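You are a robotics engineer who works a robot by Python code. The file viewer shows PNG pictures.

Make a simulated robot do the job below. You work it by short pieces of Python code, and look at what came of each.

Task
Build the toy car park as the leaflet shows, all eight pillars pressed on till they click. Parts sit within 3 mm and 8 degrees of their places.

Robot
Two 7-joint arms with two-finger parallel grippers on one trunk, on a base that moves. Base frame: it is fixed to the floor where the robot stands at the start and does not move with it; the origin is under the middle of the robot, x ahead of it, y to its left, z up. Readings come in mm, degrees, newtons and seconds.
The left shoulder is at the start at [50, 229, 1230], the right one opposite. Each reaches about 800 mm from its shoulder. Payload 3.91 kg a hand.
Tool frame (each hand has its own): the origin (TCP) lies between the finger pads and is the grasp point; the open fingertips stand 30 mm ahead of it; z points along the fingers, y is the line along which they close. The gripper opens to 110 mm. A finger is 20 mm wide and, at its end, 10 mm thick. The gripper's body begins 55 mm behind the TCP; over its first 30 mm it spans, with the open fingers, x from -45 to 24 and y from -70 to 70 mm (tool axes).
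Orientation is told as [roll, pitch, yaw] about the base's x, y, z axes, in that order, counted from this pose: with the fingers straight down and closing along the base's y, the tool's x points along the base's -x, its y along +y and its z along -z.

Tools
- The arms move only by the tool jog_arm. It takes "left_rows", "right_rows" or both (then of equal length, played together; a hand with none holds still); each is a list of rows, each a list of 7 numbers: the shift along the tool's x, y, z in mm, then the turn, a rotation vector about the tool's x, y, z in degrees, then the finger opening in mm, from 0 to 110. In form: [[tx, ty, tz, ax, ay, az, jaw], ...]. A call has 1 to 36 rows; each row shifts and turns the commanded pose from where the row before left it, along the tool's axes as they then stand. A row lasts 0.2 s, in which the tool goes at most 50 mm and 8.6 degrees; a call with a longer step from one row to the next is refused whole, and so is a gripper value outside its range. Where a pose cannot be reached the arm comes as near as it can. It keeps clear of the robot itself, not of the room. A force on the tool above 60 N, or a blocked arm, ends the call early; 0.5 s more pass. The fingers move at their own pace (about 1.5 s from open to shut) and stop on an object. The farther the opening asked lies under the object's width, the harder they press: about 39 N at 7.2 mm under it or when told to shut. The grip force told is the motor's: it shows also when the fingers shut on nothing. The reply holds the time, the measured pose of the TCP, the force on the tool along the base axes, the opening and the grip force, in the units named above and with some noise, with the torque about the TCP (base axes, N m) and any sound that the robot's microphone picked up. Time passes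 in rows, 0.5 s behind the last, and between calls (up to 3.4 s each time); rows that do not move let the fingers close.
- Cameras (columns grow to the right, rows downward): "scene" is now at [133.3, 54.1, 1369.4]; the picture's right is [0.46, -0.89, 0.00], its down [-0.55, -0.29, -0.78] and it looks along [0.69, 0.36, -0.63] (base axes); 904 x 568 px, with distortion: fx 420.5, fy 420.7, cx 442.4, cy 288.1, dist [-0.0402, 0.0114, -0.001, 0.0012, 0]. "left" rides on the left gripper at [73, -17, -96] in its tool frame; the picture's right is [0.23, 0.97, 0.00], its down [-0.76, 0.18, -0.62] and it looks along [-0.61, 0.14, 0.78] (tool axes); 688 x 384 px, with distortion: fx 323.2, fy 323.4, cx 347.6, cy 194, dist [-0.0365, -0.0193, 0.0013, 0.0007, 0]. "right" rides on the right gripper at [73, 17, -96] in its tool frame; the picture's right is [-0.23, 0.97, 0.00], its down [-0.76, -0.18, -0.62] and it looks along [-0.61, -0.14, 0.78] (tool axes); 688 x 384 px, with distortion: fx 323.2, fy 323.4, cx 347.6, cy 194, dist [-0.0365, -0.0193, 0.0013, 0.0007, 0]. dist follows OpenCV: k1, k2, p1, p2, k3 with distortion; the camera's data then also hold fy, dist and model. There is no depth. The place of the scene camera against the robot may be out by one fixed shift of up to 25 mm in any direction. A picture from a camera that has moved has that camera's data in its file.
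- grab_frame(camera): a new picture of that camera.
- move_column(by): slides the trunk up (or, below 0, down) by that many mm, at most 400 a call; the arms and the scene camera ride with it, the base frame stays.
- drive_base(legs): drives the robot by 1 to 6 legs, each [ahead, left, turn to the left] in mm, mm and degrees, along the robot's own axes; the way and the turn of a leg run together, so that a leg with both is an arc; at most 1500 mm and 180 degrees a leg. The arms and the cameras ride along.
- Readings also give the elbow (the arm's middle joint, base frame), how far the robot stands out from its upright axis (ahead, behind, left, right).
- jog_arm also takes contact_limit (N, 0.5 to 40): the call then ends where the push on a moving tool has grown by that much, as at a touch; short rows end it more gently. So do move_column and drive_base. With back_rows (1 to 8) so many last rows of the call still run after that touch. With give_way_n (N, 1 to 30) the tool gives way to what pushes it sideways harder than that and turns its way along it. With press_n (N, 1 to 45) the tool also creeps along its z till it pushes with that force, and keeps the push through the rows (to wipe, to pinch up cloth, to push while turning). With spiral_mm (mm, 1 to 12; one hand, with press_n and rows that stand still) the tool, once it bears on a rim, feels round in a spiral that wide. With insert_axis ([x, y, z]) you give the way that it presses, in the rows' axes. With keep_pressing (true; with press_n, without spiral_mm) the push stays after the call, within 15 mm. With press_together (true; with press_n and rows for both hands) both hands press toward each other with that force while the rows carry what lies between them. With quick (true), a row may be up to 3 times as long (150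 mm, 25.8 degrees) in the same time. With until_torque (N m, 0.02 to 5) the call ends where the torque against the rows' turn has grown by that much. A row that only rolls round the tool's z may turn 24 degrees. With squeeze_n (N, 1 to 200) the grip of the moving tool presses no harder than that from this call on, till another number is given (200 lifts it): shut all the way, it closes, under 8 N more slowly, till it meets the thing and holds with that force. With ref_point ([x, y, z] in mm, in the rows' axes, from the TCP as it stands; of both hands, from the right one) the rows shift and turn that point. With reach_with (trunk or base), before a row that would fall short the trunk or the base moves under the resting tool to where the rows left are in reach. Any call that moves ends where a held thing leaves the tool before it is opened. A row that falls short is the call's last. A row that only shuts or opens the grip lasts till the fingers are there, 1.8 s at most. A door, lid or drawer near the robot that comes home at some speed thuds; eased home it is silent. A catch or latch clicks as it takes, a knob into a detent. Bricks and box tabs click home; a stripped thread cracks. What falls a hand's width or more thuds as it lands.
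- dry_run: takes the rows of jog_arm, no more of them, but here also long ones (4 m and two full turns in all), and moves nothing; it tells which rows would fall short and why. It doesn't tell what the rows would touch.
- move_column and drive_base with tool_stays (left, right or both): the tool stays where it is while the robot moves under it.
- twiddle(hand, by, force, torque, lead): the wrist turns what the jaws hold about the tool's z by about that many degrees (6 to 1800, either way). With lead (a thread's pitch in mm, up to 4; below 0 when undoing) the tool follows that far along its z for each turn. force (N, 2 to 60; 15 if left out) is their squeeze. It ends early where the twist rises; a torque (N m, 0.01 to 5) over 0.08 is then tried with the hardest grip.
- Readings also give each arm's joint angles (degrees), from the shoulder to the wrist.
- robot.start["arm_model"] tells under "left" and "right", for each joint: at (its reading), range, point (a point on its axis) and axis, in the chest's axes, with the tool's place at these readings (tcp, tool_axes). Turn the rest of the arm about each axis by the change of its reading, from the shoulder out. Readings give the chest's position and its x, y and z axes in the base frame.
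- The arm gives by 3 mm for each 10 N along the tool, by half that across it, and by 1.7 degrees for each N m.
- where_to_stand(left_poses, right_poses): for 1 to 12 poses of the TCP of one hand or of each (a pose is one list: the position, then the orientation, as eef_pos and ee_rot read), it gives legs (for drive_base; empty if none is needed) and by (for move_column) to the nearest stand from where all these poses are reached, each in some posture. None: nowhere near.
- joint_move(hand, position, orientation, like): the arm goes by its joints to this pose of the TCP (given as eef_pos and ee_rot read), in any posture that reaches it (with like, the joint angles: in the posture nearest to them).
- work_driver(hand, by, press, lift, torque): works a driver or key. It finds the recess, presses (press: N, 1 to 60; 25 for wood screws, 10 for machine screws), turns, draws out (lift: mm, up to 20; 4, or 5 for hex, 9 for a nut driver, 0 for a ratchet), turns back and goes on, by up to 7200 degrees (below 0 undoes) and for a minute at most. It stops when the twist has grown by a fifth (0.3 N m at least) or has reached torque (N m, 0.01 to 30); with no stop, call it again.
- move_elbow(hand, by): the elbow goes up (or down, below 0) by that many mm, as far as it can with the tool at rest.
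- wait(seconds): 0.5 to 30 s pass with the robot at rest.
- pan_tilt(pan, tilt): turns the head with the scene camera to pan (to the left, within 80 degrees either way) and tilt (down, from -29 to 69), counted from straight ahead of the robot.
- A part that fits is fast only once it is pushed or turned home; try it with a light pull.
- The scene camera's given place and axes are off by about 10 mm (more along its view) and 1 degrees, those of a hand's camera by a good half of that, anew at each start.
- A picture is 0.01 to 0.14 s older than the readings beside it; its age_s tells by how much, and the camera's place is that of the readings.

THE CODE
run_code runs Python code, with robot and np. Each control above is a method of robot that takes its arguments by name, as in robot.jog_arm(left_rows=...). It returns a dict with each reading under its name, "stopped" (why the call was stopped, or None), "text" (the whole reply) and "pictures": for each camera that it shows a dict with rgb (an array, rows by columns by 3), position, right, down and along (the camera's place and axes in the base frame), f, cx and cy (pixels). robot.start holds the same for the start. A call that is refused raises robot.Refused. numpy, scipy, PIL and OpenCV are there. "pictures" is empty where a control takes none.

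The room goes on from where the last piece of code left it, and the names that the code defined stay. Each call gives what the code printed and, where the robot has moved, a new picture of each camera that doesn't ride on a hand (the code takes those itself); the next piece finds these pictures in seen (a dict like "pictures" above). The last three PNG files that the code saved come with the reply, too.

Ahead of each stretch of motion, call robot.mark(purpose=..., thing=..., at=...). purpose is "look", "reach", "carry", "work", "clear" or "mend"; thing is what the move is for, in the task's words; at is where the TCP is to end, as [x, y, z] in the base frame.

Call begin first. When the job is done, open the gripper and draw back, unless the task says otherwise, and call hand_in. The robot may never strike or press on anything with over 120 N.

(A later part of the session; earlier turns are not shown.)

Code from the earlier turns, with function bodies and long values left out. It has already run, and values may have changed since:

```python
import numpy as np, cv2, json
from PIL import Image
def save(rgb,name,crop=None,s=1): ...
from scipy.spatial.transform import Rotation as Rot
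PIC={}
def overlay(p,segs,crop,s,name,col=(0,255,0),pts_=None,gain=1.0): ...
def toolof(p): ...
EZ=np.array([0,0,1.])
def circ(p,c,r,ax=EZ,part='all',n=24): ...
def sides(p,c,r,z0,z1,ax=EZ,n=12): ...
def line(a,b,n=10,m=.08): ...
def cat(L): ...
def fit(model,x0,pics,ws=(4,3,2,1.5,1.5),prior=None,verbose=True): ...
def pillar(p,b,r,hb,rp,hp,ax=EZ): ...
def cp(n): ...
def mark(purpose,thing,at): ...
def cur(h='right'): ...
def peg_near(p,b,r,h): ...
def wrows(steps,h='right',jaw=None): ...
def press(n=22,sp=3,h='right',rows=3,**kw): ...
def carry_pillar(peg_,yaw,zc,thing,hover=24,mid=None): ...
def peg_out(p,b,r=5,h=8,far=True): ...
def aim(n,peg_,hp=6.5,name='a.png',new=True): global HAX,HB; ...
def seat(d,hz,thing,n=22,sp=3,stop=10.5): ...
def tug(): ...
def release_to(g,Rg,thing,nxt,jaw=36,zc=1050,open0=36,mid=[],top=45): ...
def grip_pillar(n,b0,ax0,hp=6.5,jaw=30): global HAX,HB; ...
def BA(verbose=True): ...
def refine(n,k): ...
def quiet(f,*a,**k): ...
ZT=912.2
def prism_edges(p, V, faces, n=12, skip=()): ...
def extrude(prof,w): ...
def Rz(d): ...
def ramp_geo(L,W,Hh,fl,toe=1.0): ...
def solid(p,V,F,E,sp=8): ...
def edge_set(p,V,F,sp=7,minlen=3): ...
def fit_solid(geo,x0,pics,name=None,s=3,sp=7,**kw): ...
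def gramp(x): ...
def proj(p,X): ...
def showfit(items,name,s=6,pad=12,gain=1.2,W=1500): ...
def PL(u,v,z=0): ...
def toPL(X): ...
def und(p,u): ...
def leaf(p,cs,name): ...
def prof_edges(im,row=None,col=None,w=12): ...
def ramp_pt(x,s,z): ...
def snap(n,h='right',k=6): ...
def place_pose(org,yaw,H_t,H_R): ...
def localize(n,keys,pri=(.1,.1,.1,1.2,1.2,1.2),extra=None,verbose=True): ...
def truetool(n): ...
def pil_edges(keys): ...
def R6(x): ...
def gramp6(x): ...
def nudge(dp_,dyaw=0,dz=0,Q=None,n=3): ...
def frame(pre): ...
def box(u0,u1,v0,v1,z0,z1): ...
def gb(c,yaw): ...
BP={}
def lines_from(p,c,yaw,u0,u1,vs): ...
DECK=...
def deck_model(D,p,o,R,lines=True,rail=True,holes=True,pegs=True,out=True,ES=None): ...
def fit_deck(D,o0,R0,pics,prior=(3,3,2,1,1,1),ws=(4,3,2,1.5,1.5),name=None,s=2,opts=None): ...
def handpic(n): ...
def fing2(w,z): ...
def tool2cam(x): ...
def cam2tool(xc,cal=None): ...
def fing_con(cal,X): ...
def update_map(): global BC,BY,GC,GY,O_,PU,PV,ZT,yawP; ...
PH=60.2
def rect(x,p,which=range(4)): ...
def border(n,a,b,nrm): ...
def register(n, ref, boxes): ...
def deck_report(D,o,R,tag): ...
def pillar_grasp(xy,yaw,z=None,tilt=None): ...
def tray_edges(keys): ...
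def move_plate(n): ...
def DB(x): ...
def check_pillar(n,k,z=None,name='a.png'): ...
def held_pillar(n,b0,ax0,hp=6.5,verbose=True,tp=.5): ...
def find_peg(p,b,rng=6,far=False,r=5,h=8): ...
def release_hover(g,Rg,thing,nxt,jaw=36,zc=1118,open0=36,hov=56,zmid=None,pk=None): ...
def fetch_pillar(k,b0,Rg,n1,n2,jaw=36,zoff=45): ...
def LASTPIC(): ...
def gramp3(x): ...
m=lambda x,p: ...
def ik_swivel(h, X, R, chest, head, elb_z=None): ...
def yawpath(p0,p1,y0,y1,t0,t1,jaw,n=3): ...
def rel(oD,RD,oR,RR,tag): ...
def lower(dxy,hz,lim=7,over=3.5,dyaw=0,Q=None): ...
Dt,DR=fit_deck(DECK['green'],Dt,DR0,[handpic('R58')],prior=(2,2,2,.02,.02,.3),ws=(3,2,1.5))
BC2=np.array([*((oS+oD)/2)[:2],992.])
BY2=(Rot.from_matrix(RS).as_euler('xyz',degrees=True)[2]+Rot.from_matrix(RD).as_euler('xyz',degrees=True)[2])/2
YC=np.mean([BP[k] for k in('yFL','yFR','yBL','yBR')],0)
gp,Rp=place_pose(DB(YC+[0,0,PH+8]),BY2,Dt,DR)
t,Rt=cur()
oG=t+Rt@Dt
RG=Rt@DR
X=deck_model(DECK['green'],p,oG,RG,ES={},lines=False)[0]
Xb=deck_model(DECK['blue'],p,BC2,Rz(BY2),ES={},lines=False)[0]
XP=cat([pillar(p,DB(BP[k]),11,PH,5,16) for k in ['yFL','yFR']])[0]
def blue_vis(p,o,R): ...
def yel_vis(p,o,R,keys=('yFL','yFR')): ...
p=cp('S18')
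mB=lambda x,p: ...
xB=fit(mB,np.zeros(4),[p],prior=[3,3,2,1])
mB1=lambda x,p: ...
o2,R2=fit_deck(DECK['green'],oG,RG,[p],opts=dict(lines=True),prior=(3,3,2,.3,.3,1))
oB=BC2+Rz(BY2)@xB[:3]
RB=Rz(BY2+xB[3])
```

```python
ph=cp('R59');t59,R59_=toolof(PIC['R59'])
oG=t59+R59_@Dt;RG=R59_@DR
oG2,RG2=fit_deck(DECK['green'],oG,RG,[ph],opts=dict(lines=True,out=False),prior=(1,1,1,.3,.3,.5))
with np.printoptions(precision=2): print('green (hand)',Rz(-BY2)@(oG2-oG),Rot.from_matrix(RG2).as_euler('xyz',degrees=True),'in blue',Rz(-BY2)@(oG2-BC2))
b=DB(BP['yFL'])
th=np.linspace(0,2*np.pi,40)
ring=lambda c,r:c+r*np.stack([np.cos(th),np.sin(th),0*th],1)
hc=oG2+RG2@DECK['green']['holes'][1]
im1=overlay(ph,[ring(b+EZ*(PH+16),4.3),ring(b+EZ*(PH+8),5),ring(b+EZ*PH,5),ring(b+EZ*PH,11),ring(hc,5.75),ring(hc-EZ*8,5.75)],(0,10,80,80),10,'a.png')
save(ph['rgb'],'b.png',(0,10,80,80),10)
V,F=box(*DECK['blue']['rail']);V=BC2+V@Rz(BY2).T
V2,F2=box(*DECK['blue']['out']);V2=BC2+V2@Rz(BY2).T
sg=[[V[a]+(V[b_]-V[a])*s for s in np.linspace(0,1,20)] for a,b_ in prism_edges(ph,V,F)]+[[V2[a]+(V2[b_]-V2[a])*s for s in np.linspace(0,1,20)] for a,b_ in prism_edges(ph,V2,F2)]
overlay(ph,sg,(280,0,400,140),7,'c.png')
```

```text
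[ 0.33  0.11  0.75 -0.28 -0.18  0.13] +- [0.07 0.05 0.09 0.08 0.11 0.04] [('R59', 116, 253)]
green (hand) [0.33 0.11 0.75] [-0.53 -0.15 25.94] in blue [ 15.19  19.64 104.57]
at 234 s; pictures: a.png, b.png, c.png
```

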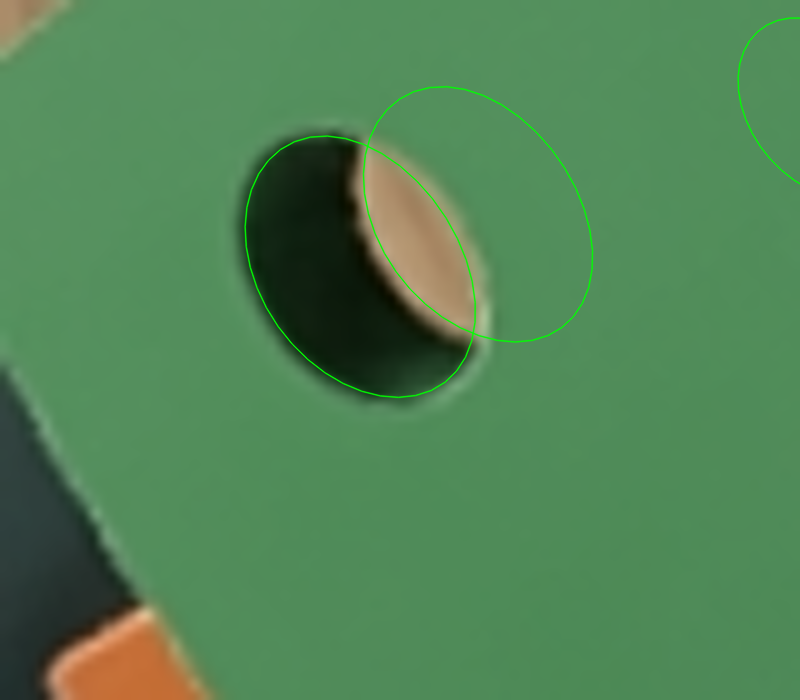

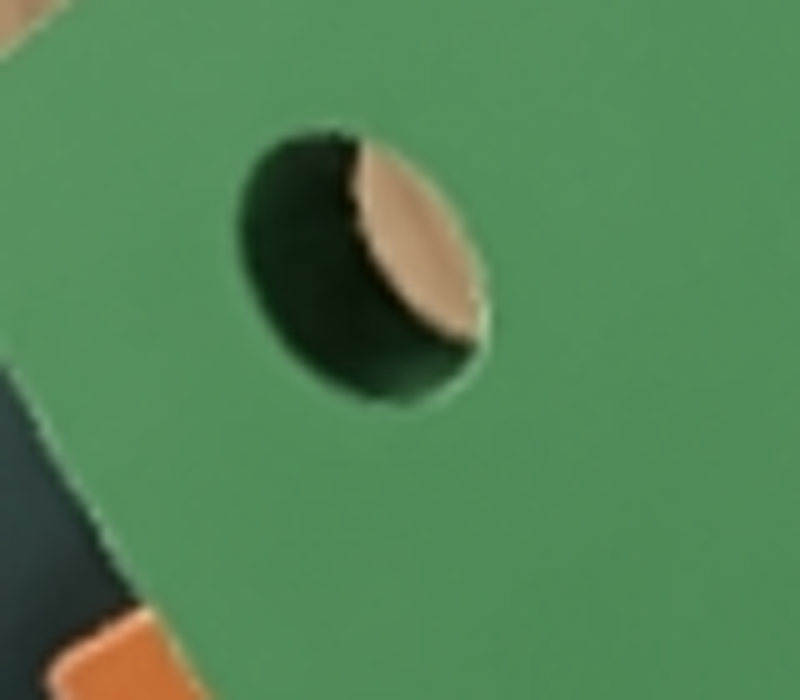

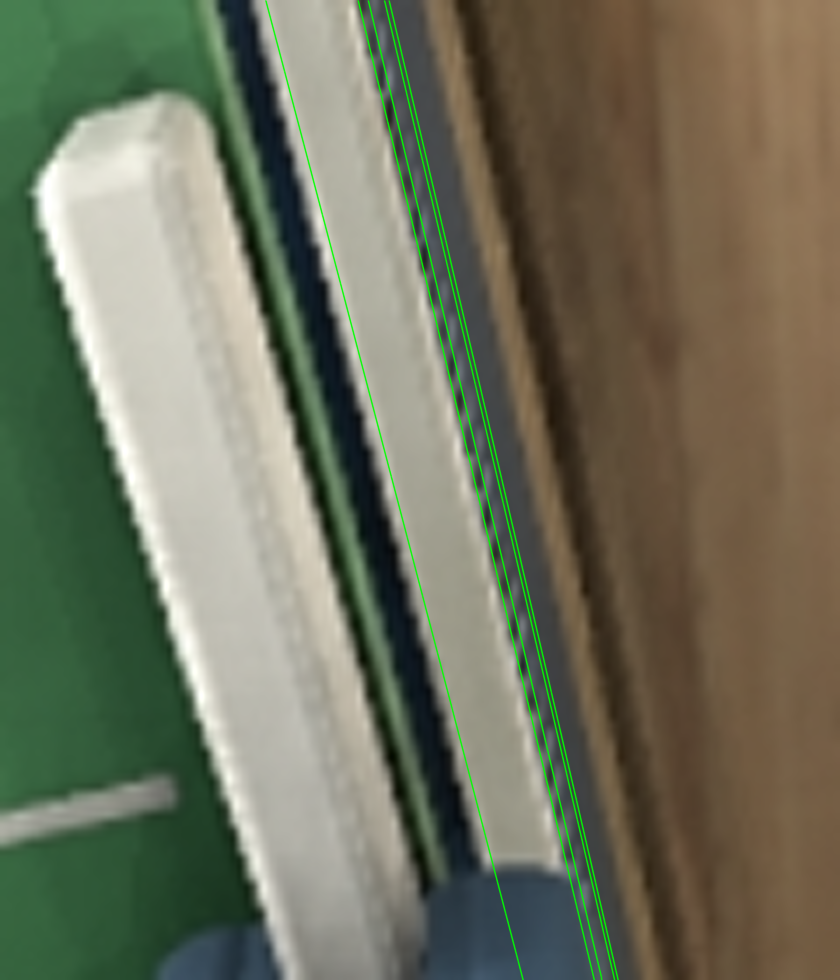

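```python
d=Rz(BY2)@np.array([3.4,-0.65,0]);t,Rt=cur()
mark('carry','green deck',t+d+[0,0,-35.5])
r=nudge(d[:2],0.5,17,n=4)
snap('R60');snap('S19','scene')
p=cp('S19');t,Rt=cur();oG=t+Rt@Dt;RG=Rt@DR
xB=fit(mB,[-1,1.3,0,0],[p],prior=[3,3,2,1]);xB1=fit(mB1,[-1,1.3,0,0],[p],prior=[3,3,2,1])
o2,R2=fit_deck(DECK['green'],oG+Rz(BY2)@[1.2,2.1,.5],RG,[p],opts=dict(lines=True),prior=(3,3,2,.3,.3,1))
with np.printoptions(precision=2):
    for x in (xB,xB1):
        oB=BC2+Rz(BY2)@x[:3];RB=Rz(BY2+x[3])
        print('green in blue',RB.T@(o2-oB),Rot.from_matrix(RB.T@R2).as_euler('xyz',degrees=True),'target',YC)
    print('odo',Rz(-BY2)@(oG-BC2))
showfit([(p,np.vstack([mB(xB,p)[0],deck_model(DECK['green'],p,o2,R2,ES={})[0]]))],'a.png',s=6)
save(PIC['R60']['rgb'],'b.png',None,1.8)
```

```text
t 235.3 stop None | pos [710.0, 373.3, 1112.2] rot [-0.1, -0.1, -63.5] F [-0.4, -0.5, -0.7] T [0.04, -0.09, -0.04] w 7.0 g 39.2 q [74.8, 61.3, -64.1, 82.3, -99.0, 101.4, -29.0] elb [674.5, 81.3, 1246.8]
  cam-tool [ 709.3  373.6 1112.5] [ -0.1  -0.1 -63.5]
[-1.04  0.59 -0.33  0.06] +- [0.24 0.08 0.29 0.05] [('S19', 209, 280)]
[-0.5   0.58 -1.03  0.09] +- [0.25 0.09 0.32 0.05] [('S19', 150, 183)]
[ 0.75 -0.52 -0.02  0.1   0.13  0.13] +- [0.3  0.06 0.23 0.09 0.07 0.09] [('S19', 336, 398)]
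green in blue [20.37 19.25 88.29] [-0.01  0.06 -0.03] target [20.2  18.96  0.  ]
green in blue [19.84 19.26 88.99] [-0.01  0.06 -0.05] target [20.2  18.96  0.  ]
odo [17.37 18.29 87.48]
at 235 s; pictures: scene, a.png, b.png
```

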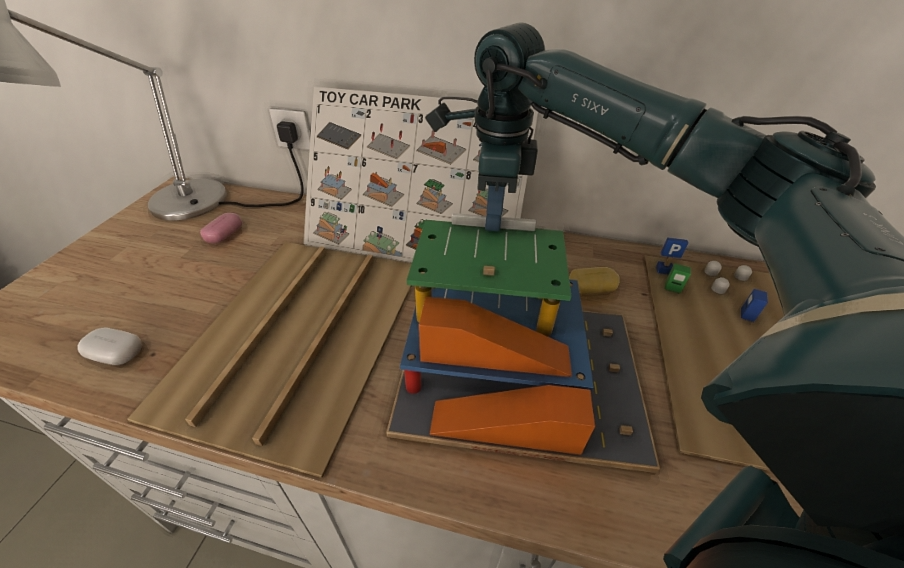

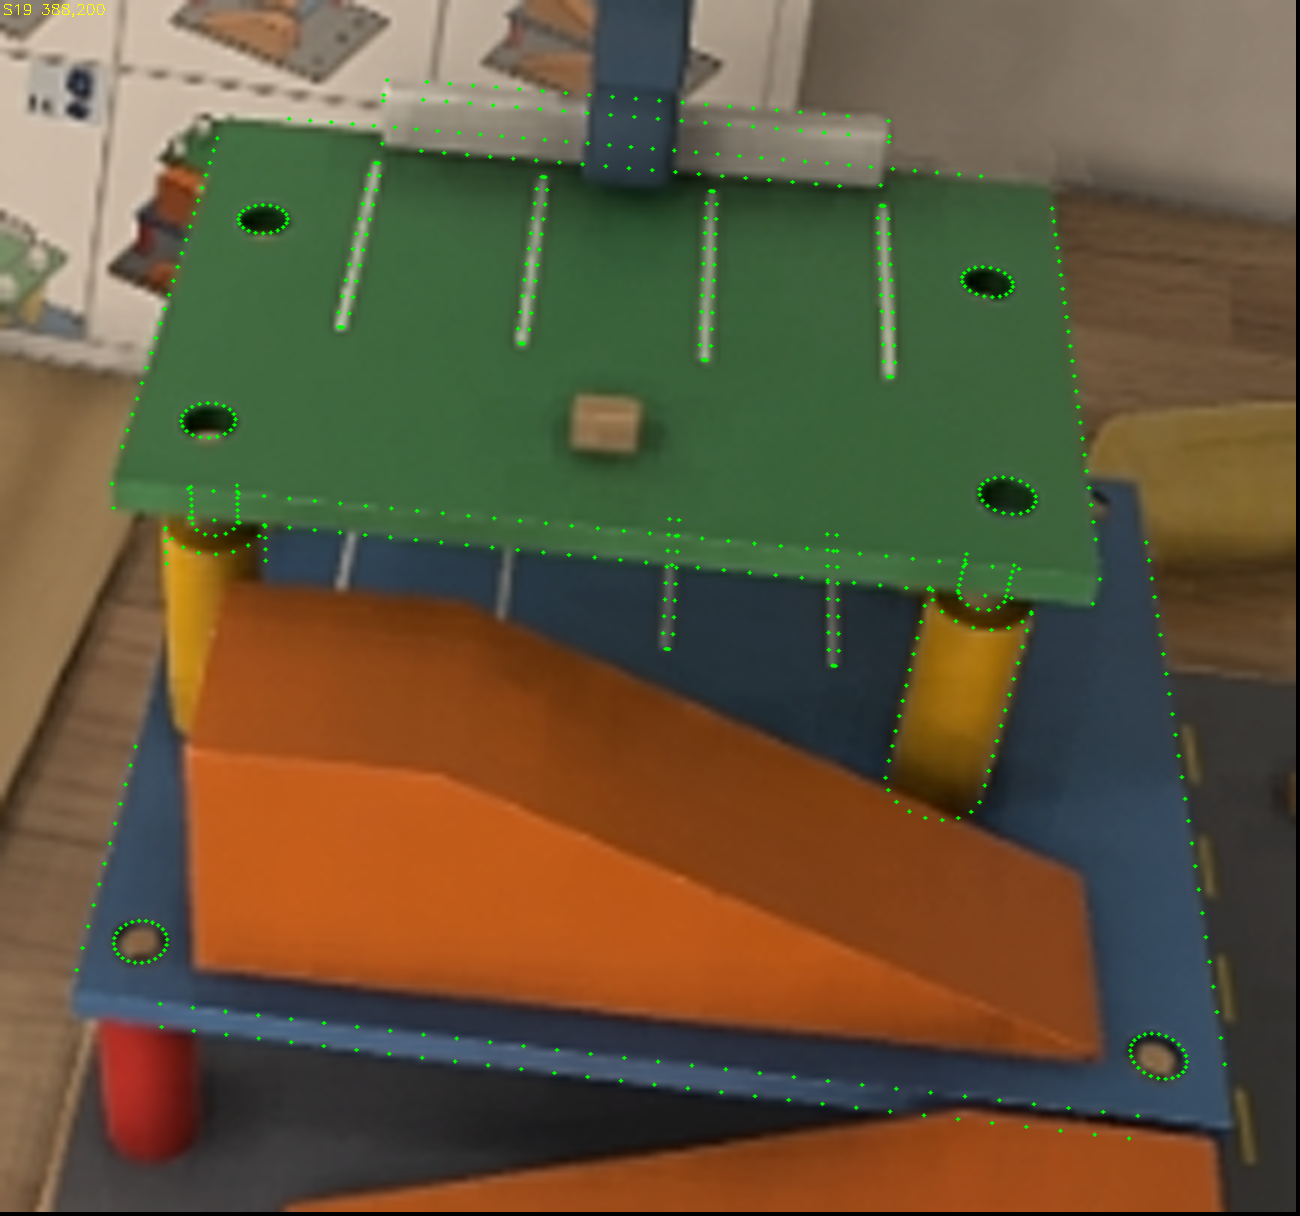

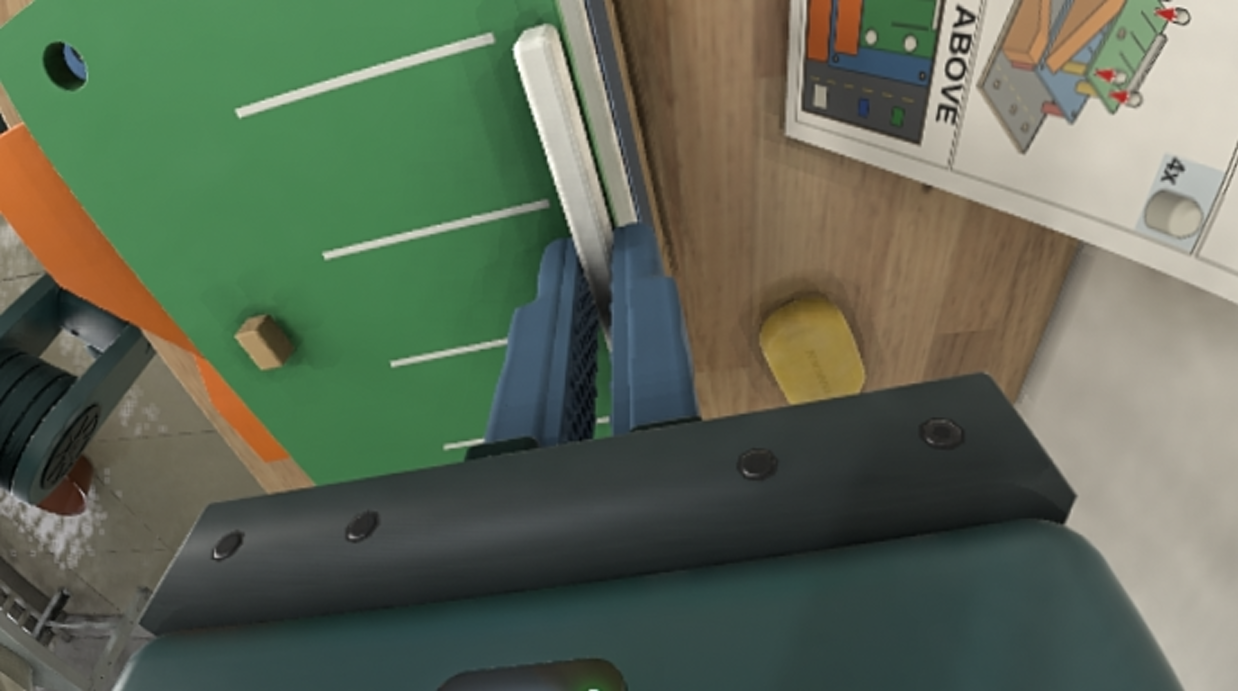

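```python
d=Rz(BY2)@np.array([0.6,-0.3,0]);t,Rt=cur()
mark('carry','green deck',t+d+[0,0,-20])
r,rem=lower(d[:2],20,lim=6,over=3)
print(rem)
```

```text
t 237.4 stop None | pos [710.8, 373.8, 1091.5] rot [-0.2, 0.0, -63.5] F [1.0, 0.6, 2.9] T [0.0, 0.02, 0.04] w 7.0 g 39.0 q [72.5, 61.4, -64.7, 82.1, -99.5, 98.6, -29.3] elb [676.5, 76.2, 1239.2]
  cam-tool [ 710.3  373.8 1091.3] [ -0.2  -0.  -63.5]
went down 21.20539469342839 of 20
-1.2053946934283886
at 237 s; pictures: scene
```

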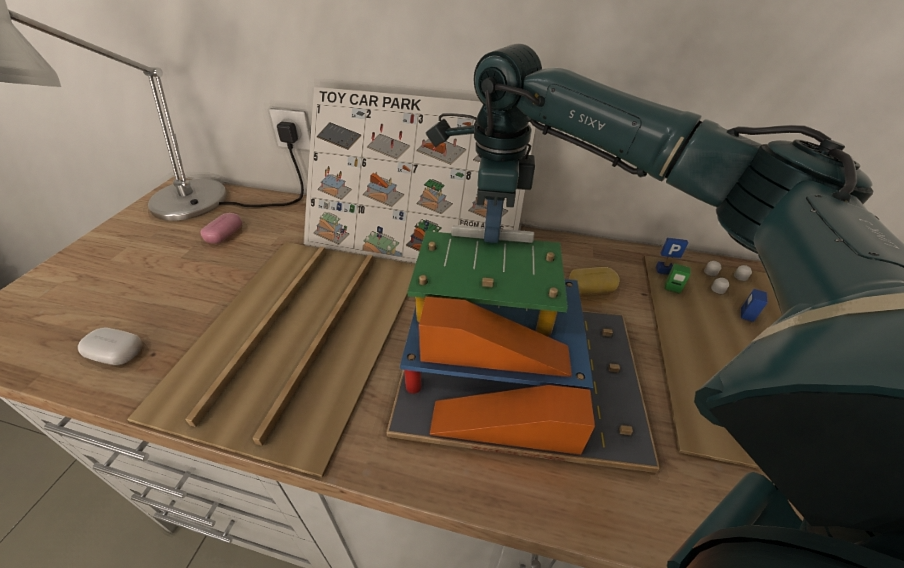

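```python
snap('R61');snap('S20','scene')
capg=[np.array([1055,-92,ZT]),np.array([1060,10,ZT]),np.array([1040,60,ZT]),np.array([985,50,ZT])]
def vis(n,X,m=10):
    p=cp(n);u=proj(p,X)[0];H,W=p['rgb'].shape[:2]
    return ((X-p['position'])@p['along']>50) and m<u[0]<W-m and m<u[1]<H-m
for n in PIC:
    v=[vis(n,c) for c in capg]
    if any(v): print(n,v,np.round(cp(n)['position']),end=' | ')
save(PIC['S20']['rgb'],'a.png',(630,220,800,340),8)
save(PIC['R38']['rgb'],'b.png',None,2)
save(PIC['R33']['rgb'],'c.png',None,2)
```

```text
S0 [np.True_, np.True_, np.True_, np.True_] [ 133.   52. 1376.] | L0 [np.True_, np.True_, np.True_, np.True_] [ 291.  184. 1350.] | R0 [np.True_, np.True_, np.True_, np.True_] [ 328.  -74. 1280.] | R1 [np.True_, np.True_, np.True_, np.True_] [ 428.  119. 1280.] | S2 [np.True_, np.True_, np.True_, np.True_] [ 262.   -2. 1370.] | S3 [np.True_, np.True_, np.True_, np.True_] [ 282.   57. 1371.] | R3 [np.True_, np.True_, np.True_, np.True_] [ 564.  125. 1192.] | S4 [np.True_, np.True_, np.True_, np.True_] [ 282.   56. 1370.] | R4 [np.True_, np.True_, np.True_, np.True_] [ 806.  -16. 1151.] | R5 [np.True_, np.True_, np.True_, np.True_] [ 832.  -49. 1098.] | R6 [np.True_, np.True_, np.True_, np.True_] [ 841.  -46. 1045.] | R7 [np.True_, np.True_, np.True_, np.True_] [ 841.  -45. 1047.] | R8 [np.False_, np.False_, np.True_, np.True_] [ 659.  215. 1074.] | S5 [np.True_, np.True_, np.True_, np.True_] [ 281.   57. 1371.] | R9 [np.False_, np.False_, np.True_, np.True_] [ 658.  214. 1061.] | R10 [np.False_, np.False_, np.True_, np.True_] [ 657.  214. 1054.] | R11 [np.False_, np.False_, np.True_, np.True_] [ 657.  213. 1054.] | R12 [np.True_, np.True_, np.True_, np.True_] [ 855. -100. 1047.] | R13 [np.True_, np.True_, np.True_, np.True_] [ 855.  -97. 1047.]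 | R15 [np.True_, np.True_, np.True_, np.True_] [ 905.   17. 1048.] | R16 [np.True_, np.True_, np.True_, np.True_] [ 903.   17. 1048.] | R18 [np.True_, np.True_, np.True_, np.False_] [ 887.  -37. 1102.] | S6 [np.True_, np.True_, np.True_, np.True_] [ 281.   55. 1370.] | R19 [np.True_, np.True_, np.True_, np.True_] [ 827.  -65. 1098.] | R20 [np.True_, np.True_, np.True_, np.True_] [ 828.  -67. 1048.] | R21 [np.True_, np.True_, np.True_, np.True_] [ 826.  -64. 1047.] | R22 [np.False_, np.True_, np.True_, np.True_] [ 506.  119. 1084.] | R23 [np.True_, np.True_, np.True_, np.True_] [ 782.   53. 1162.] | R24 [np.True_, np.True_, np.True_, np.True_] [ 794.   49. 1078.] | R25 [np.True_, np.True_, np.False_, np.True_] [ 523.  295. 1107.] | S7 [np.True_, np.True_, np.True_, np.True_] [ 281.   56. 1367.] | R26 [np.False_, np.False_, np.False_, np.True_] [ 526.  291. 1086.] | S8 [np.True_, np.True_, np.True_, np.True_] [ 280.   56. 1367.] | S9 [np.True_, np.True_, np.True_, np.True_] [ 214.  245. 1368.] | R31 [np.False_, np.True_, np.True_, np.True_] [ 705.  439. 1146.] | S10 [np.True_, np.True_, np.True_, np.True_] [ 214.  245. 1368.] | R32 [np.False_, np.True_, np.True_, np.True_] [ 710.  437. 1130.] | S11 [np.True_, np.True_, np.True_, np.True_] [ 215.  246. 1367.] | R33 [np.True_, np.True_, np.True_, np.False_] [ 871.  -85. 1149.] | S12 [np.True_, np.True_, np.True_, np.True_] [ 283.   57. 1369.] | R33b [np.True_, np.True_, np.True_, np.False_] [ 871.  -85. 1149.] | R34 [np.True_, np.True_, np.True_, np.True_] [ 894.  -83. 1051.] | R35 [np.True_, np.True_, np.True_, np.True_] [ 894.  -81. 1051.] | R38 [np.True_, np.True_, np.False_, np.False_] [ 934.  -38. 1110.] | R39 [np.True_, np.True_, np.True_, np.False_] [ 933.  -34. 1051.] | R40 [np.True_, np.True_, np.True_, np.False_]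 [ 932.  -35. 1050.] | R42 [np.True_, np.True_, np.True_, np.True_] [ 767. -174. 1107.] | R43 [np.True_, np.True_, np.True_, np.True_] [ 768. -171. 1060.] | R44 [np.True_, np.True_, np.True_, np.True_] [ 768. -171. 1060.] | R45 [np.False_, np.False_, np.True_, np.True_] [ 617.  224. 1160.] | R46 [np.True_, np.True_, np.True_, np.True_] [ 608.   -2. 1126.] | R47 [np.True_, np.True_, np.True_, np.True_] [ 608.   -2. 1069.] | R48 [np.True_, np.True_, np.True_, np.True_] [ 608.   -2. 1069.] | R49 [np.False_, np.True_, np.True_, np.True_] [ 559.  201. 1167.] | R52 [np.True_, np.True_, np.True_, np.True_] [ 549.  389. 1175.] | S13 [np.True_, np.True_, np.True_, np.True_] [ 283.   58. 1424.] | R53 [np.True_, np.True_, np.True_, np.True_] [ 548.  391. 1163.] | S14 [np.True_, np.True_, np.True_, np.True_] [ 282.   58. 1423.] | R54 [np.True_, np.True_, np.True_, np.True_] [ 545.  388. 1157.] | S15 [np.True_, np.True_, np.True_, np.True_] [ 282.   58. 1423.] | S16 [np.True_, np.True_, np.True_, np.True_] [ 283.   58. 1422.] | R55 [np.True_, np.True_, np.True_, np.True_] [ 543.  387. 1225.] | S17 [np.False_, np.False_, np.True_, np.True_] [ 156.  417. 1421.] | R59 [np.True_, np.True_, np.True_, np.True_] [ 693.  453. 1237.] | S18 [np.True_, np.True_, np.True_, np.True_] [ 244.  151. 1421.] | R60 [np.True_, np.True_, np.True_, np.True_] [ 694.  453. 1221.] | S19 [np.True_, np.True_, np.True_, np.True_] [ 245.  149. 1421.] | R61 [np.True_, np.True_, np.True_, np.True_] [ 696.  453. 1200.] | S20 [np.True_, np.True_, np.True_, np.True_] [ 244.  149. 1422.] |
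at 237 s; pictures: a.png, b.png, c.png
```

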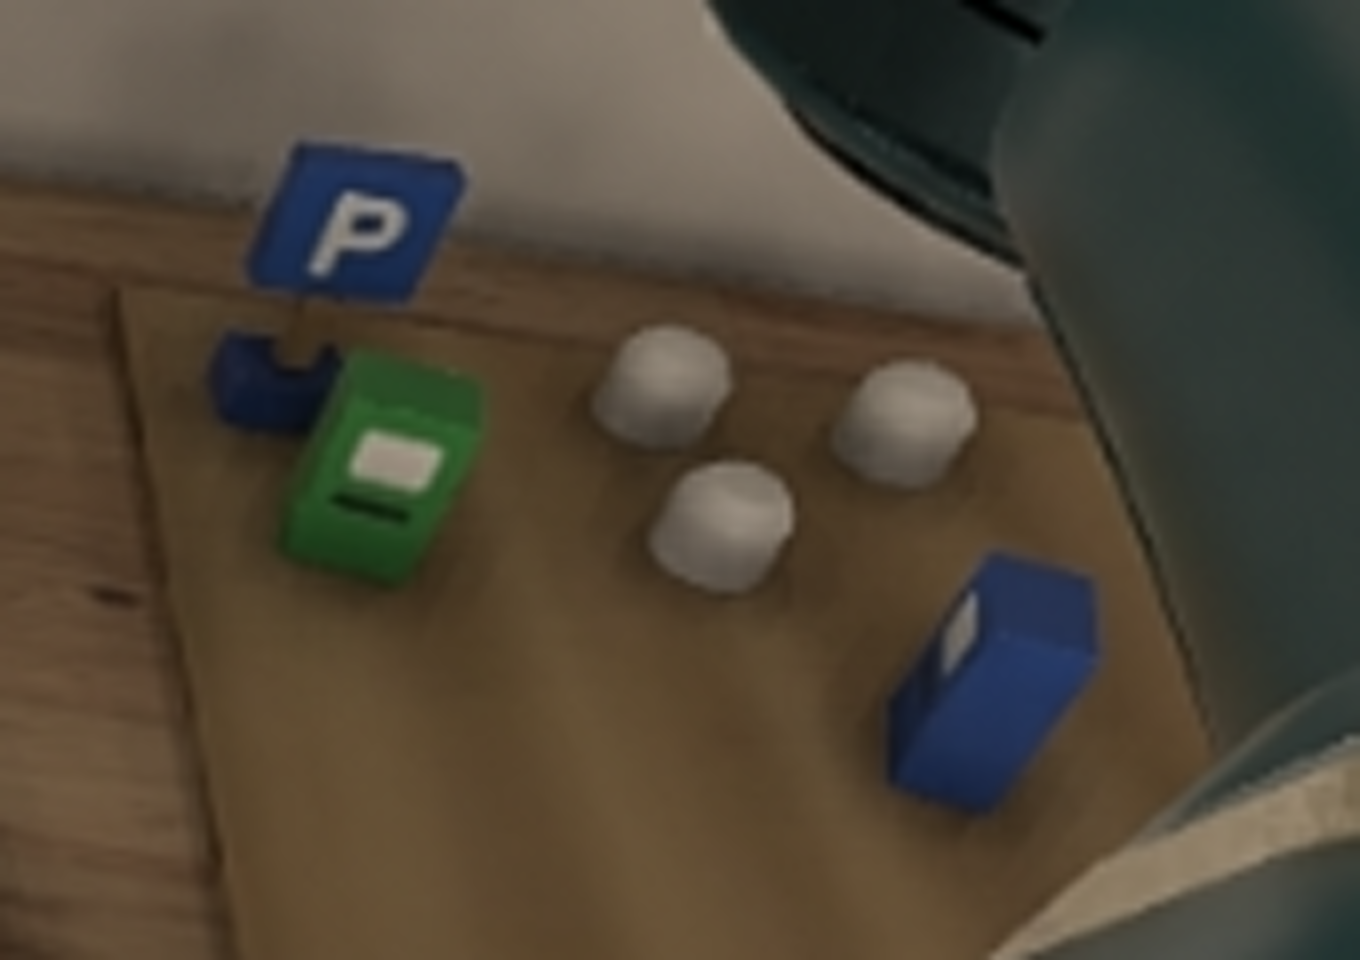

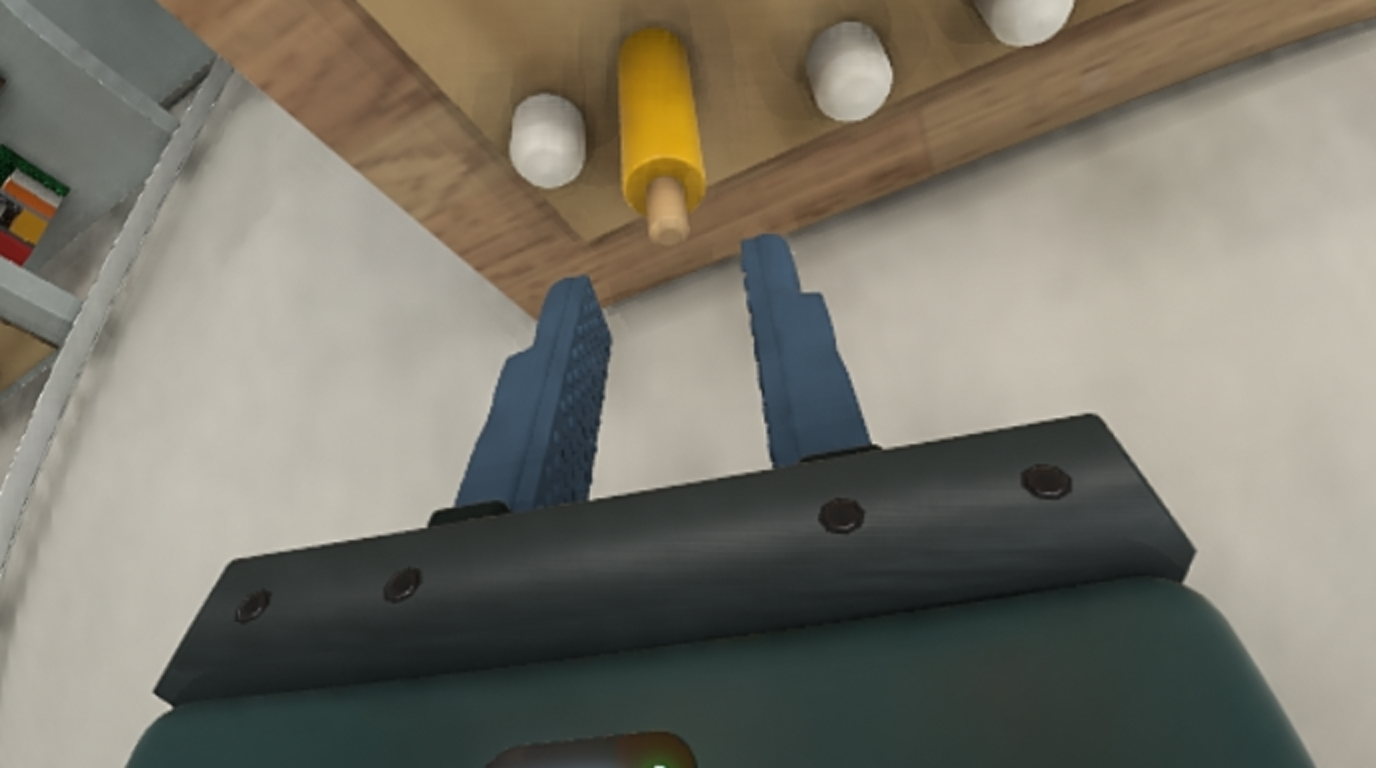

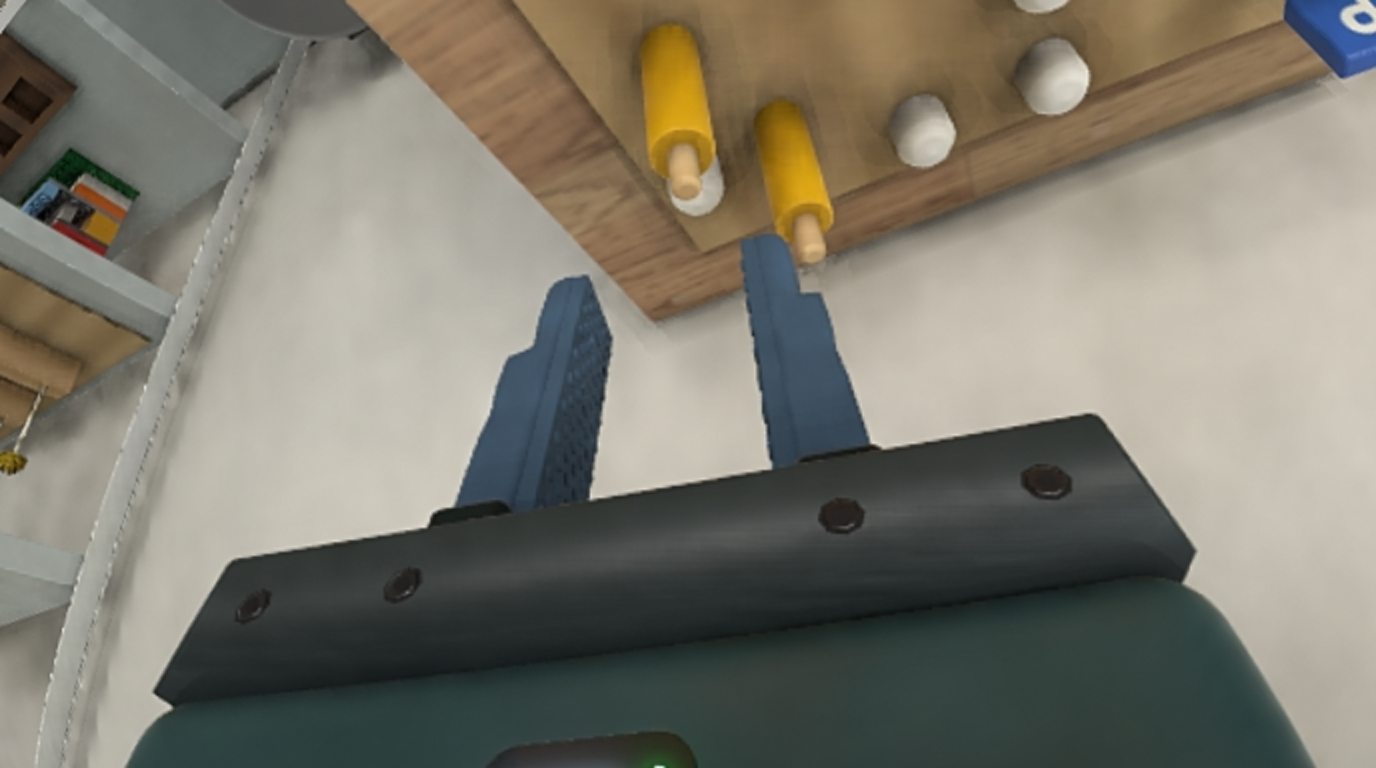

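```python
def tiles(names,X,R=28,s=5,fn='a.png',cols=5):
    T=[]
    for n in names:
        p=cp(n);u=proj(p,X)[0];im=cv2.getRectSubPix(p['rgb'],(2*R,2*R),(float(u[0]),float(u[1])));im=cv2.resize(im,None,fx=s,fy=s,interpolation=cv2.INTER_CUBIC)
        cv2.putText(im,n,(2,14),0,.5,(255,255,0),1);T.append(im)
    while len(T)%cols:T.append(np.zeros_like(T[0]))
    Image.fromarray(np.vstack([np.hstack(T[i:i+cols]) for i in range(0,len(T),cols)])).save(fn)
tiles(['R4','R5','R6','R12','R15','R18','R20','R33','R34','R38','R39','R42','R43','R46','R24'],np.array([1050,5,ZT+10]),R=60,s=2.5)
tiles(['R4','R5','R6','R12','R15','R18','R20','R33','R34','R38','R39','R42','R43','R46','R24'],np.array([1055,-92,ZT+10]),R=40,s=3.5,fn='b.png')
```

```text
at 237 s; pictures: a.png, b.png
```

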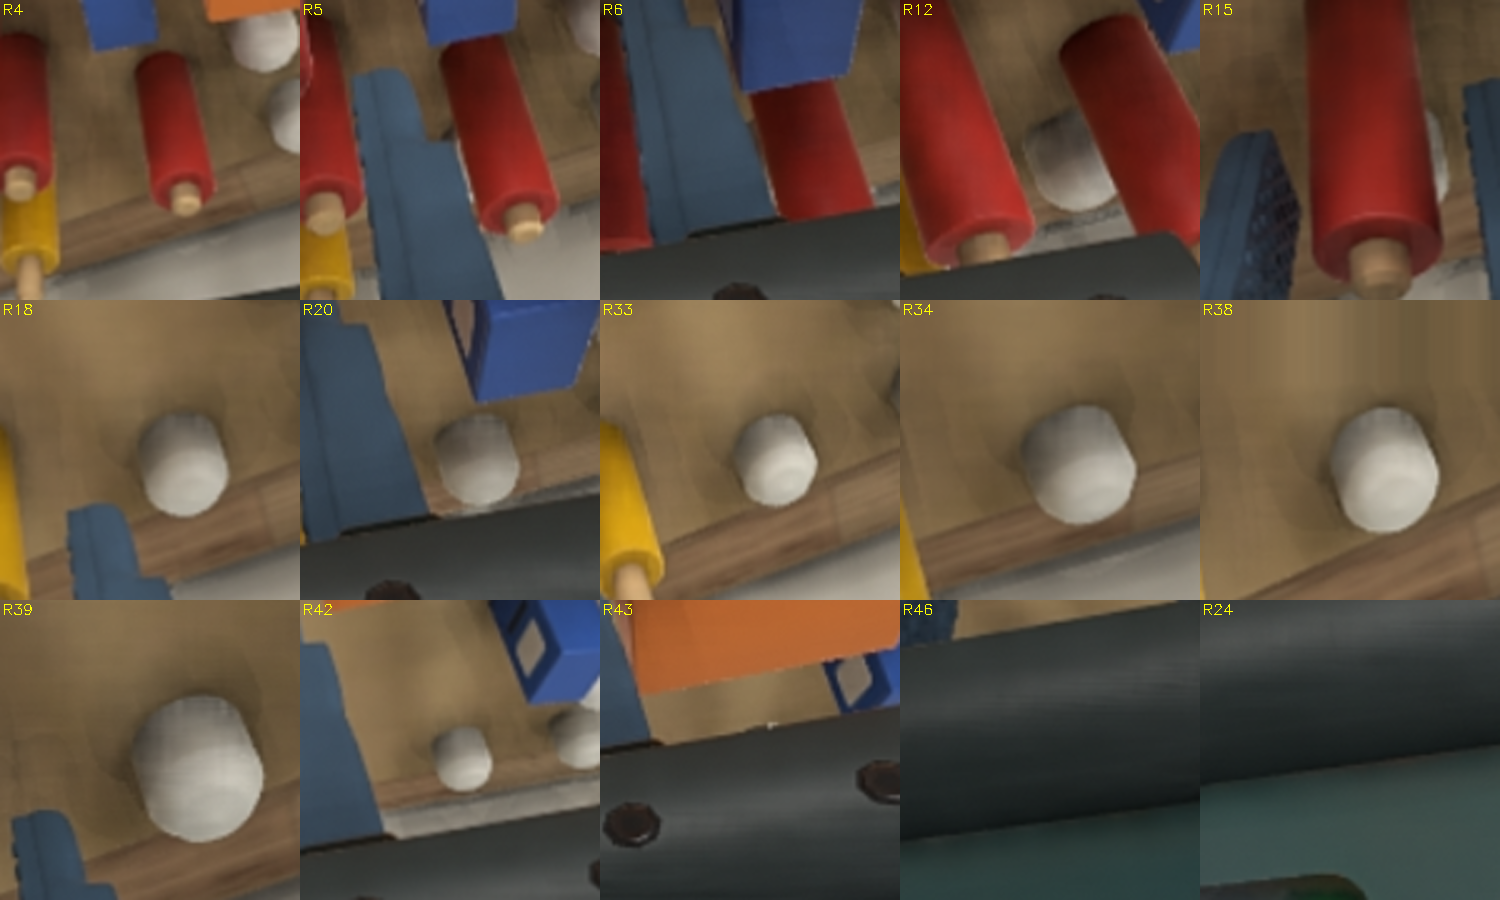

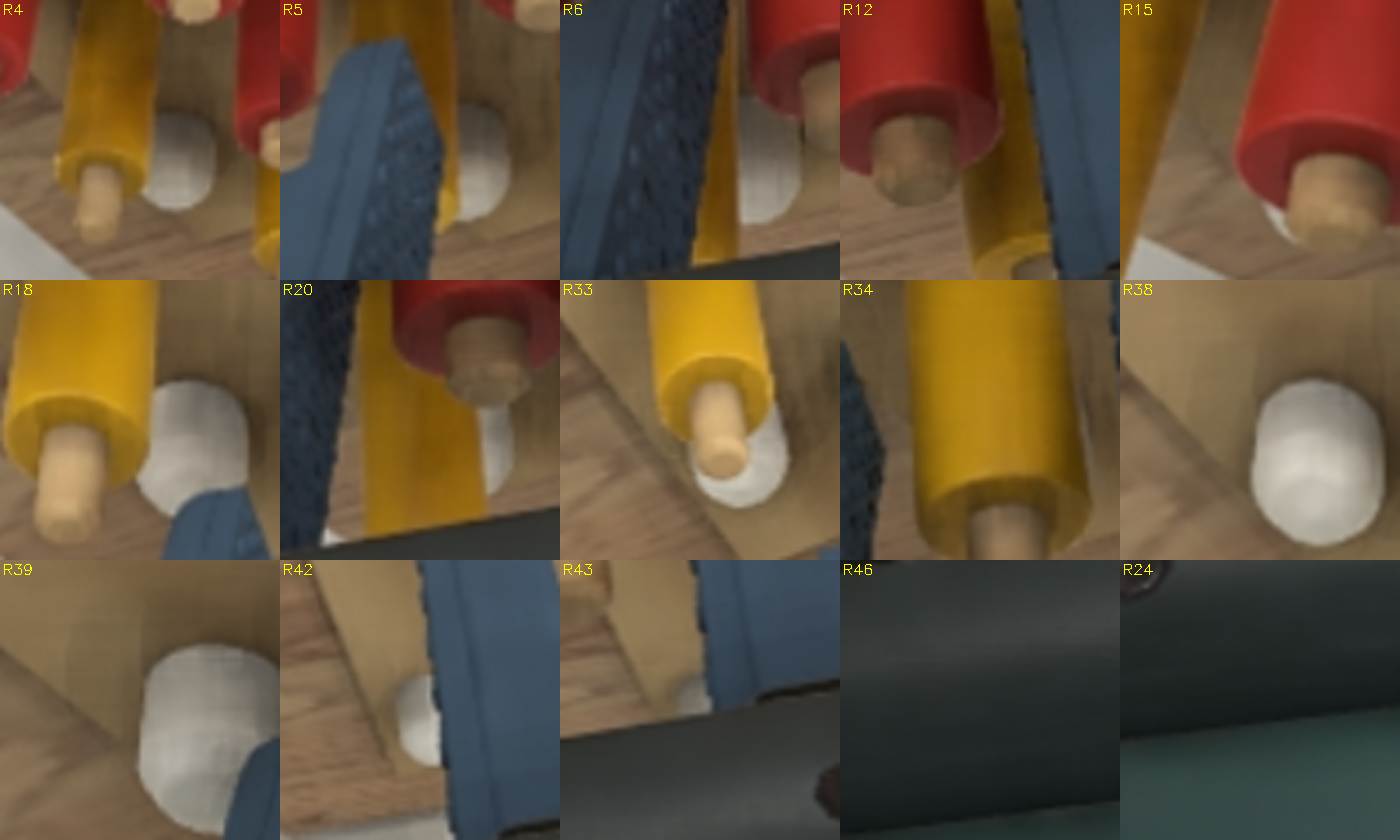

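```python
def revsil(p,b,prof,ax=EZ,n=36,ns=4):
    # silhouette of a convex solid of revolution by support points
    v=p['position']-b;vh=v-ax*(v@ax);d=np.linalg.norm(vh);e1=vh/d;e2=np.cross(ax,e1)
    c=b+ax*prof[-1][1]*.5;w=c-p['position'];w/=np.linalg.norm(w);i1=e2;i2=np.cross(w,i1);i2/=np.linalg.norm(i2)
    a=np.linspace(-np.pi,np.pi,360,endpoint=False)
    P=np.vstack([b+ax*z+r*(np.cos(a)[:,None]*e1+np.sin(a)[:,None]*e2) for r,z in prof]);Dv=P-p['position'];L=np.linalg.norm(c-p['position'])
    q=np.stack([Dv@i1,Dv@i2],1)/(Dv@w)[:,None]*L
    hull=cv2.convexHull(q.astype(np.float32),returnPoints=False)[:,0];H=q[hull]
    ang=np.arctan2(H[:,1],H[:,0]);o=np.argsort(ang);H=H[o];ang=ang[o];X=[];T=[]
    for t in np.linspace(-np.pi,np.pi,n,endpoint=False)+.05:
        k=np.searchsorted(ang,t)%len(H);A,B=H[k-1],H[k];dr=np.array([np.cos(t),np.sin(t)]);e=B-A
        s=(A[0]*e[1]-A[1]*e[0])/(dr[0]*e[1]-dr[1]*e[0]);e=e/np.linalg.norm(e)
        X.append(c+s*(dr[0]*i1+dr[1]*i2));T.append(e[0]*i1+e[1]*i2)
    return np.array(X),np.array(T)
prof=lambda x:[(x[0],0),(x[0],x[1]),(x[2],x[3])]
pics=[cp(n) for n in ['R18','R33','R34','R38','R39','R42']]
x0=np.array([1057,12,11,15,7,20.])
m=lambda x,p:revsil(p,np.array([x[0],x[1],ZT]),prof(x[2:]))
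x=fit(m,x0,pics,ws=(8,5,3,2,1.5),prior=[10,10,2,4,3,4])
its=[]
for p in pics:
    mm=lambda y,p:revsil(p,np.array([y[0],y[1],ZT]),prof(x[2:]));y=fit(mm,x[:2],[p],ws=(4,2,1.5));its.append((p,mm(y,p)[0]))
# shape fit with free place per picture
m2=lambda z,p:revsil(p,np.array([z[4+2*ix[p['name']]],z[5+2*ix[p['name']]],ZT]),prof(z[:4]))
ix={p['name']:i for i,p in enumerate(pics)}
z=fit(m2,np.concatenate([x[2:],np.tile(x[:2],len(pics))]),pics,ws=(4,2,1.5,1.5),prior=[2,4,3,4]+[5]*12)
showfit([(p,m2(z,p)[0]) for p in pics],'a.png',s=6)
```

```text
[1058.44   15.07   11.99   16.05    7.66   22.23] +- [0.11 0.07 0.06 0.24 0.28 0.26] [('R18', 32, 36), ('R33', 10, 36), ('R34', 29, 36), ('R38', 17, 36), ('R39', 11, 36), ('R42', 34, 36)]
[1058.43   15.41] +- [0.15 0.09] [('R18', 31, 36)]
[1057.16   15.07] +- [0.13 0.1 ] [('R33', 34, 36)]
[1058.7    15.05] +- [0.13 0.1 ] [('R34', 32, 36)]
[1058.34   14.43] +- [0.08 0.07] [('R38', 34, 36)]
[1058.65   16.  ] +- [0.09 0.07] [('R39', 36, 36)]
[1058.3    14.83] +- [0.25 0.19] [('R42', 34, 36)]
[  12.02   16.04    8.33   21.66 1058.31   15.35 1057.06   14.99 1058.77   15.08 1058.27   14.4  1058.64   15.99 1058.43   14.89] +- [0.04 0.19 0.22 0.23 0.17 0.09 0.15 0.11 0.16 0.11 0.1  0.07 0.11 0.07 0.28 0.2 ] [('R18', 32, 36), ('R33', 33, 36), ('R34', 32, 36), ('R38', 34, 36), ('R39', 36, 36), ('R42', 34, 36)]
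at 237 s; pictures: a.png
```

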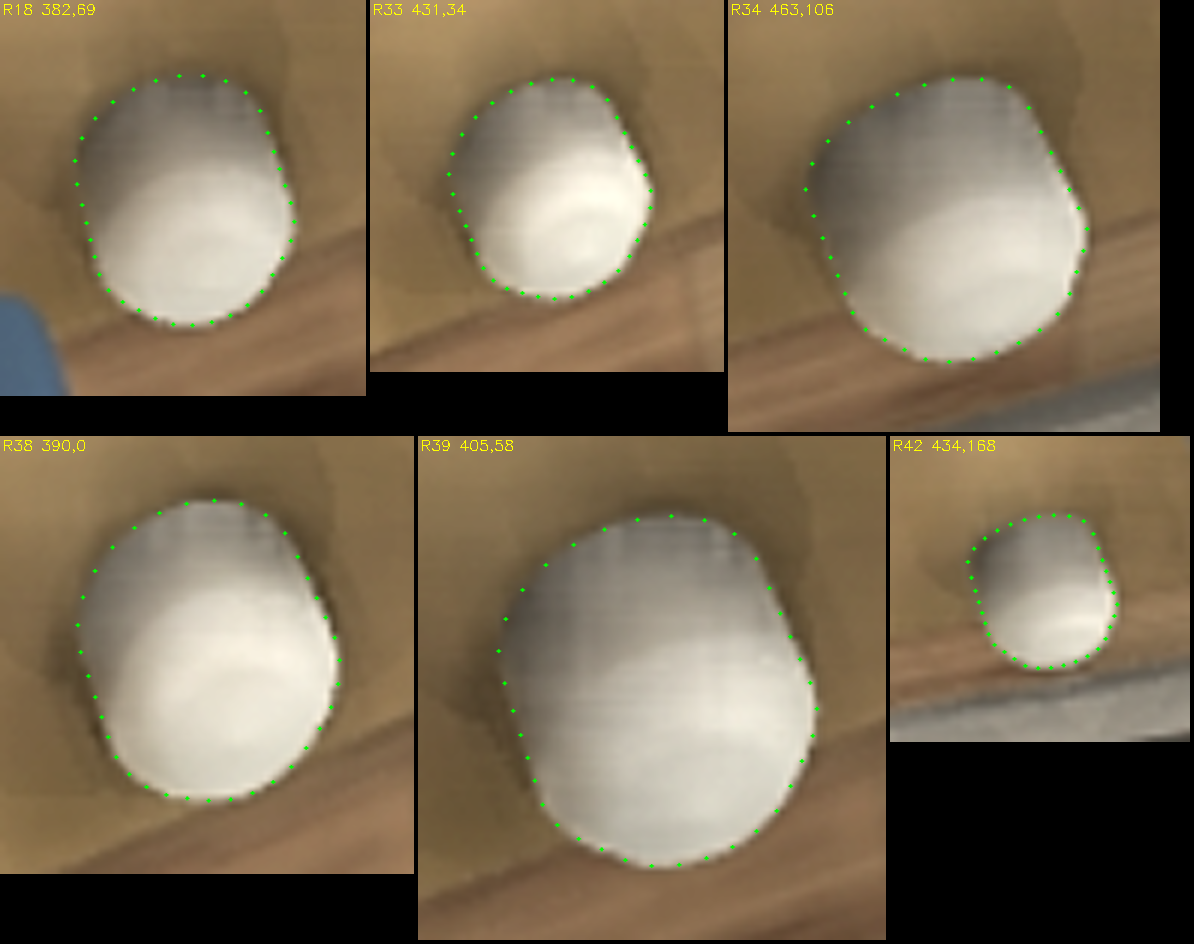

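```python
CPROF=[(12,0),(12,16),(8.2,21.8)]
def find_cap(p,b,rng=14,v=True):
    im=p['rgb'].astype(np.float32);s=cv2.GaussianBlur((im[...,2]-im[...,0])/(im.sum(2)+30),(0,0),.7);best=(-9,None)
    X,T=revsil(p,b,CPROF);u=proj(p,X);c=u.mean(0);nr=u-c;nr/=np.linalg.norm(nr,axis=1)[:,None]
    for dx in np.arange(-rng,rng+.1,1):
        for dy in np.arange(-rng,rng+.1,1):
            uu=proj(p,X+[dx,dy,0]);a=(uu-1.5*nr).astype(np.float32)[None];o=(uu+1.5*nr).astype(np.float32)[None]
            sc=np.clip(cv2.remap(s,a[...,0],a[...,1],1)-cv2.remap(s,o[...,0],o[...,1],1),-.1,.12).mean()
            if sc>best[0]: best=(sc,b[:2]+[dx,dy])
    m=lambda x,p:revsil(p,np.array([x[0],x[1],b[2]]),CPROF)
    x=fit(m,best[1],[p],ws=(2.5,2,1.5),prior=[3,3],verbose=v);return np.array([*x,b[2]]),(p,m(x,p)[0])
its=[]
for b,ns in[(capg[0],['R38','R39','R18']),(capg[1],['S20']),(capg[2],['R33','R18','R34','S20']),(capg[3],['R4','R15','R34','S20','S12'])]:
    for n in ns:
        c,it=find_cap(cp(n),b+0.);its.append(it)
showfit(its,'a.png',s=4)
```

```text
[1067.16  -84.68] +- [0.09 0.07] [('R38', 36, 36)]
[1067.42  -83.85] +- [0.1  0.07] [('R39', 29, 36)]
[1067.21  -83.77] +- [0.18 0.11] [('R18', 21, 36)]
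[1058.17   14.15] +- [0.4  0.17] [('S20', 36, 36)]
[1038.35   64.94] +- [0.11 0.11] [('R33', 34, 36)]
[1039.55   65.64] +- [0.1  0.09] [('R18', 34, 36)]
[1040.04   65.38] +- [0.1 0.1] [('R34', 35, 36)]
[1039.34   64.44] +- [0.42 0.17] [('S20', 34, 36)]
[994.28  46.23] +- [0.17 0.12] [('R4', 23, 36)]
[994.15  46.05] +- [0.07 0.05] [('R15', 33, 36)]
[994.46  46.15] +- [0.08 0.1 ] [('R34', 28, 36)]
[993.29  45.  ] +- [0.34 0.16] [('S20', 36, 36)]
[993.2   45.91] +- [0.39 0.19] [('S12', 34, 36)]
at 237 s; pictures: a.png
```

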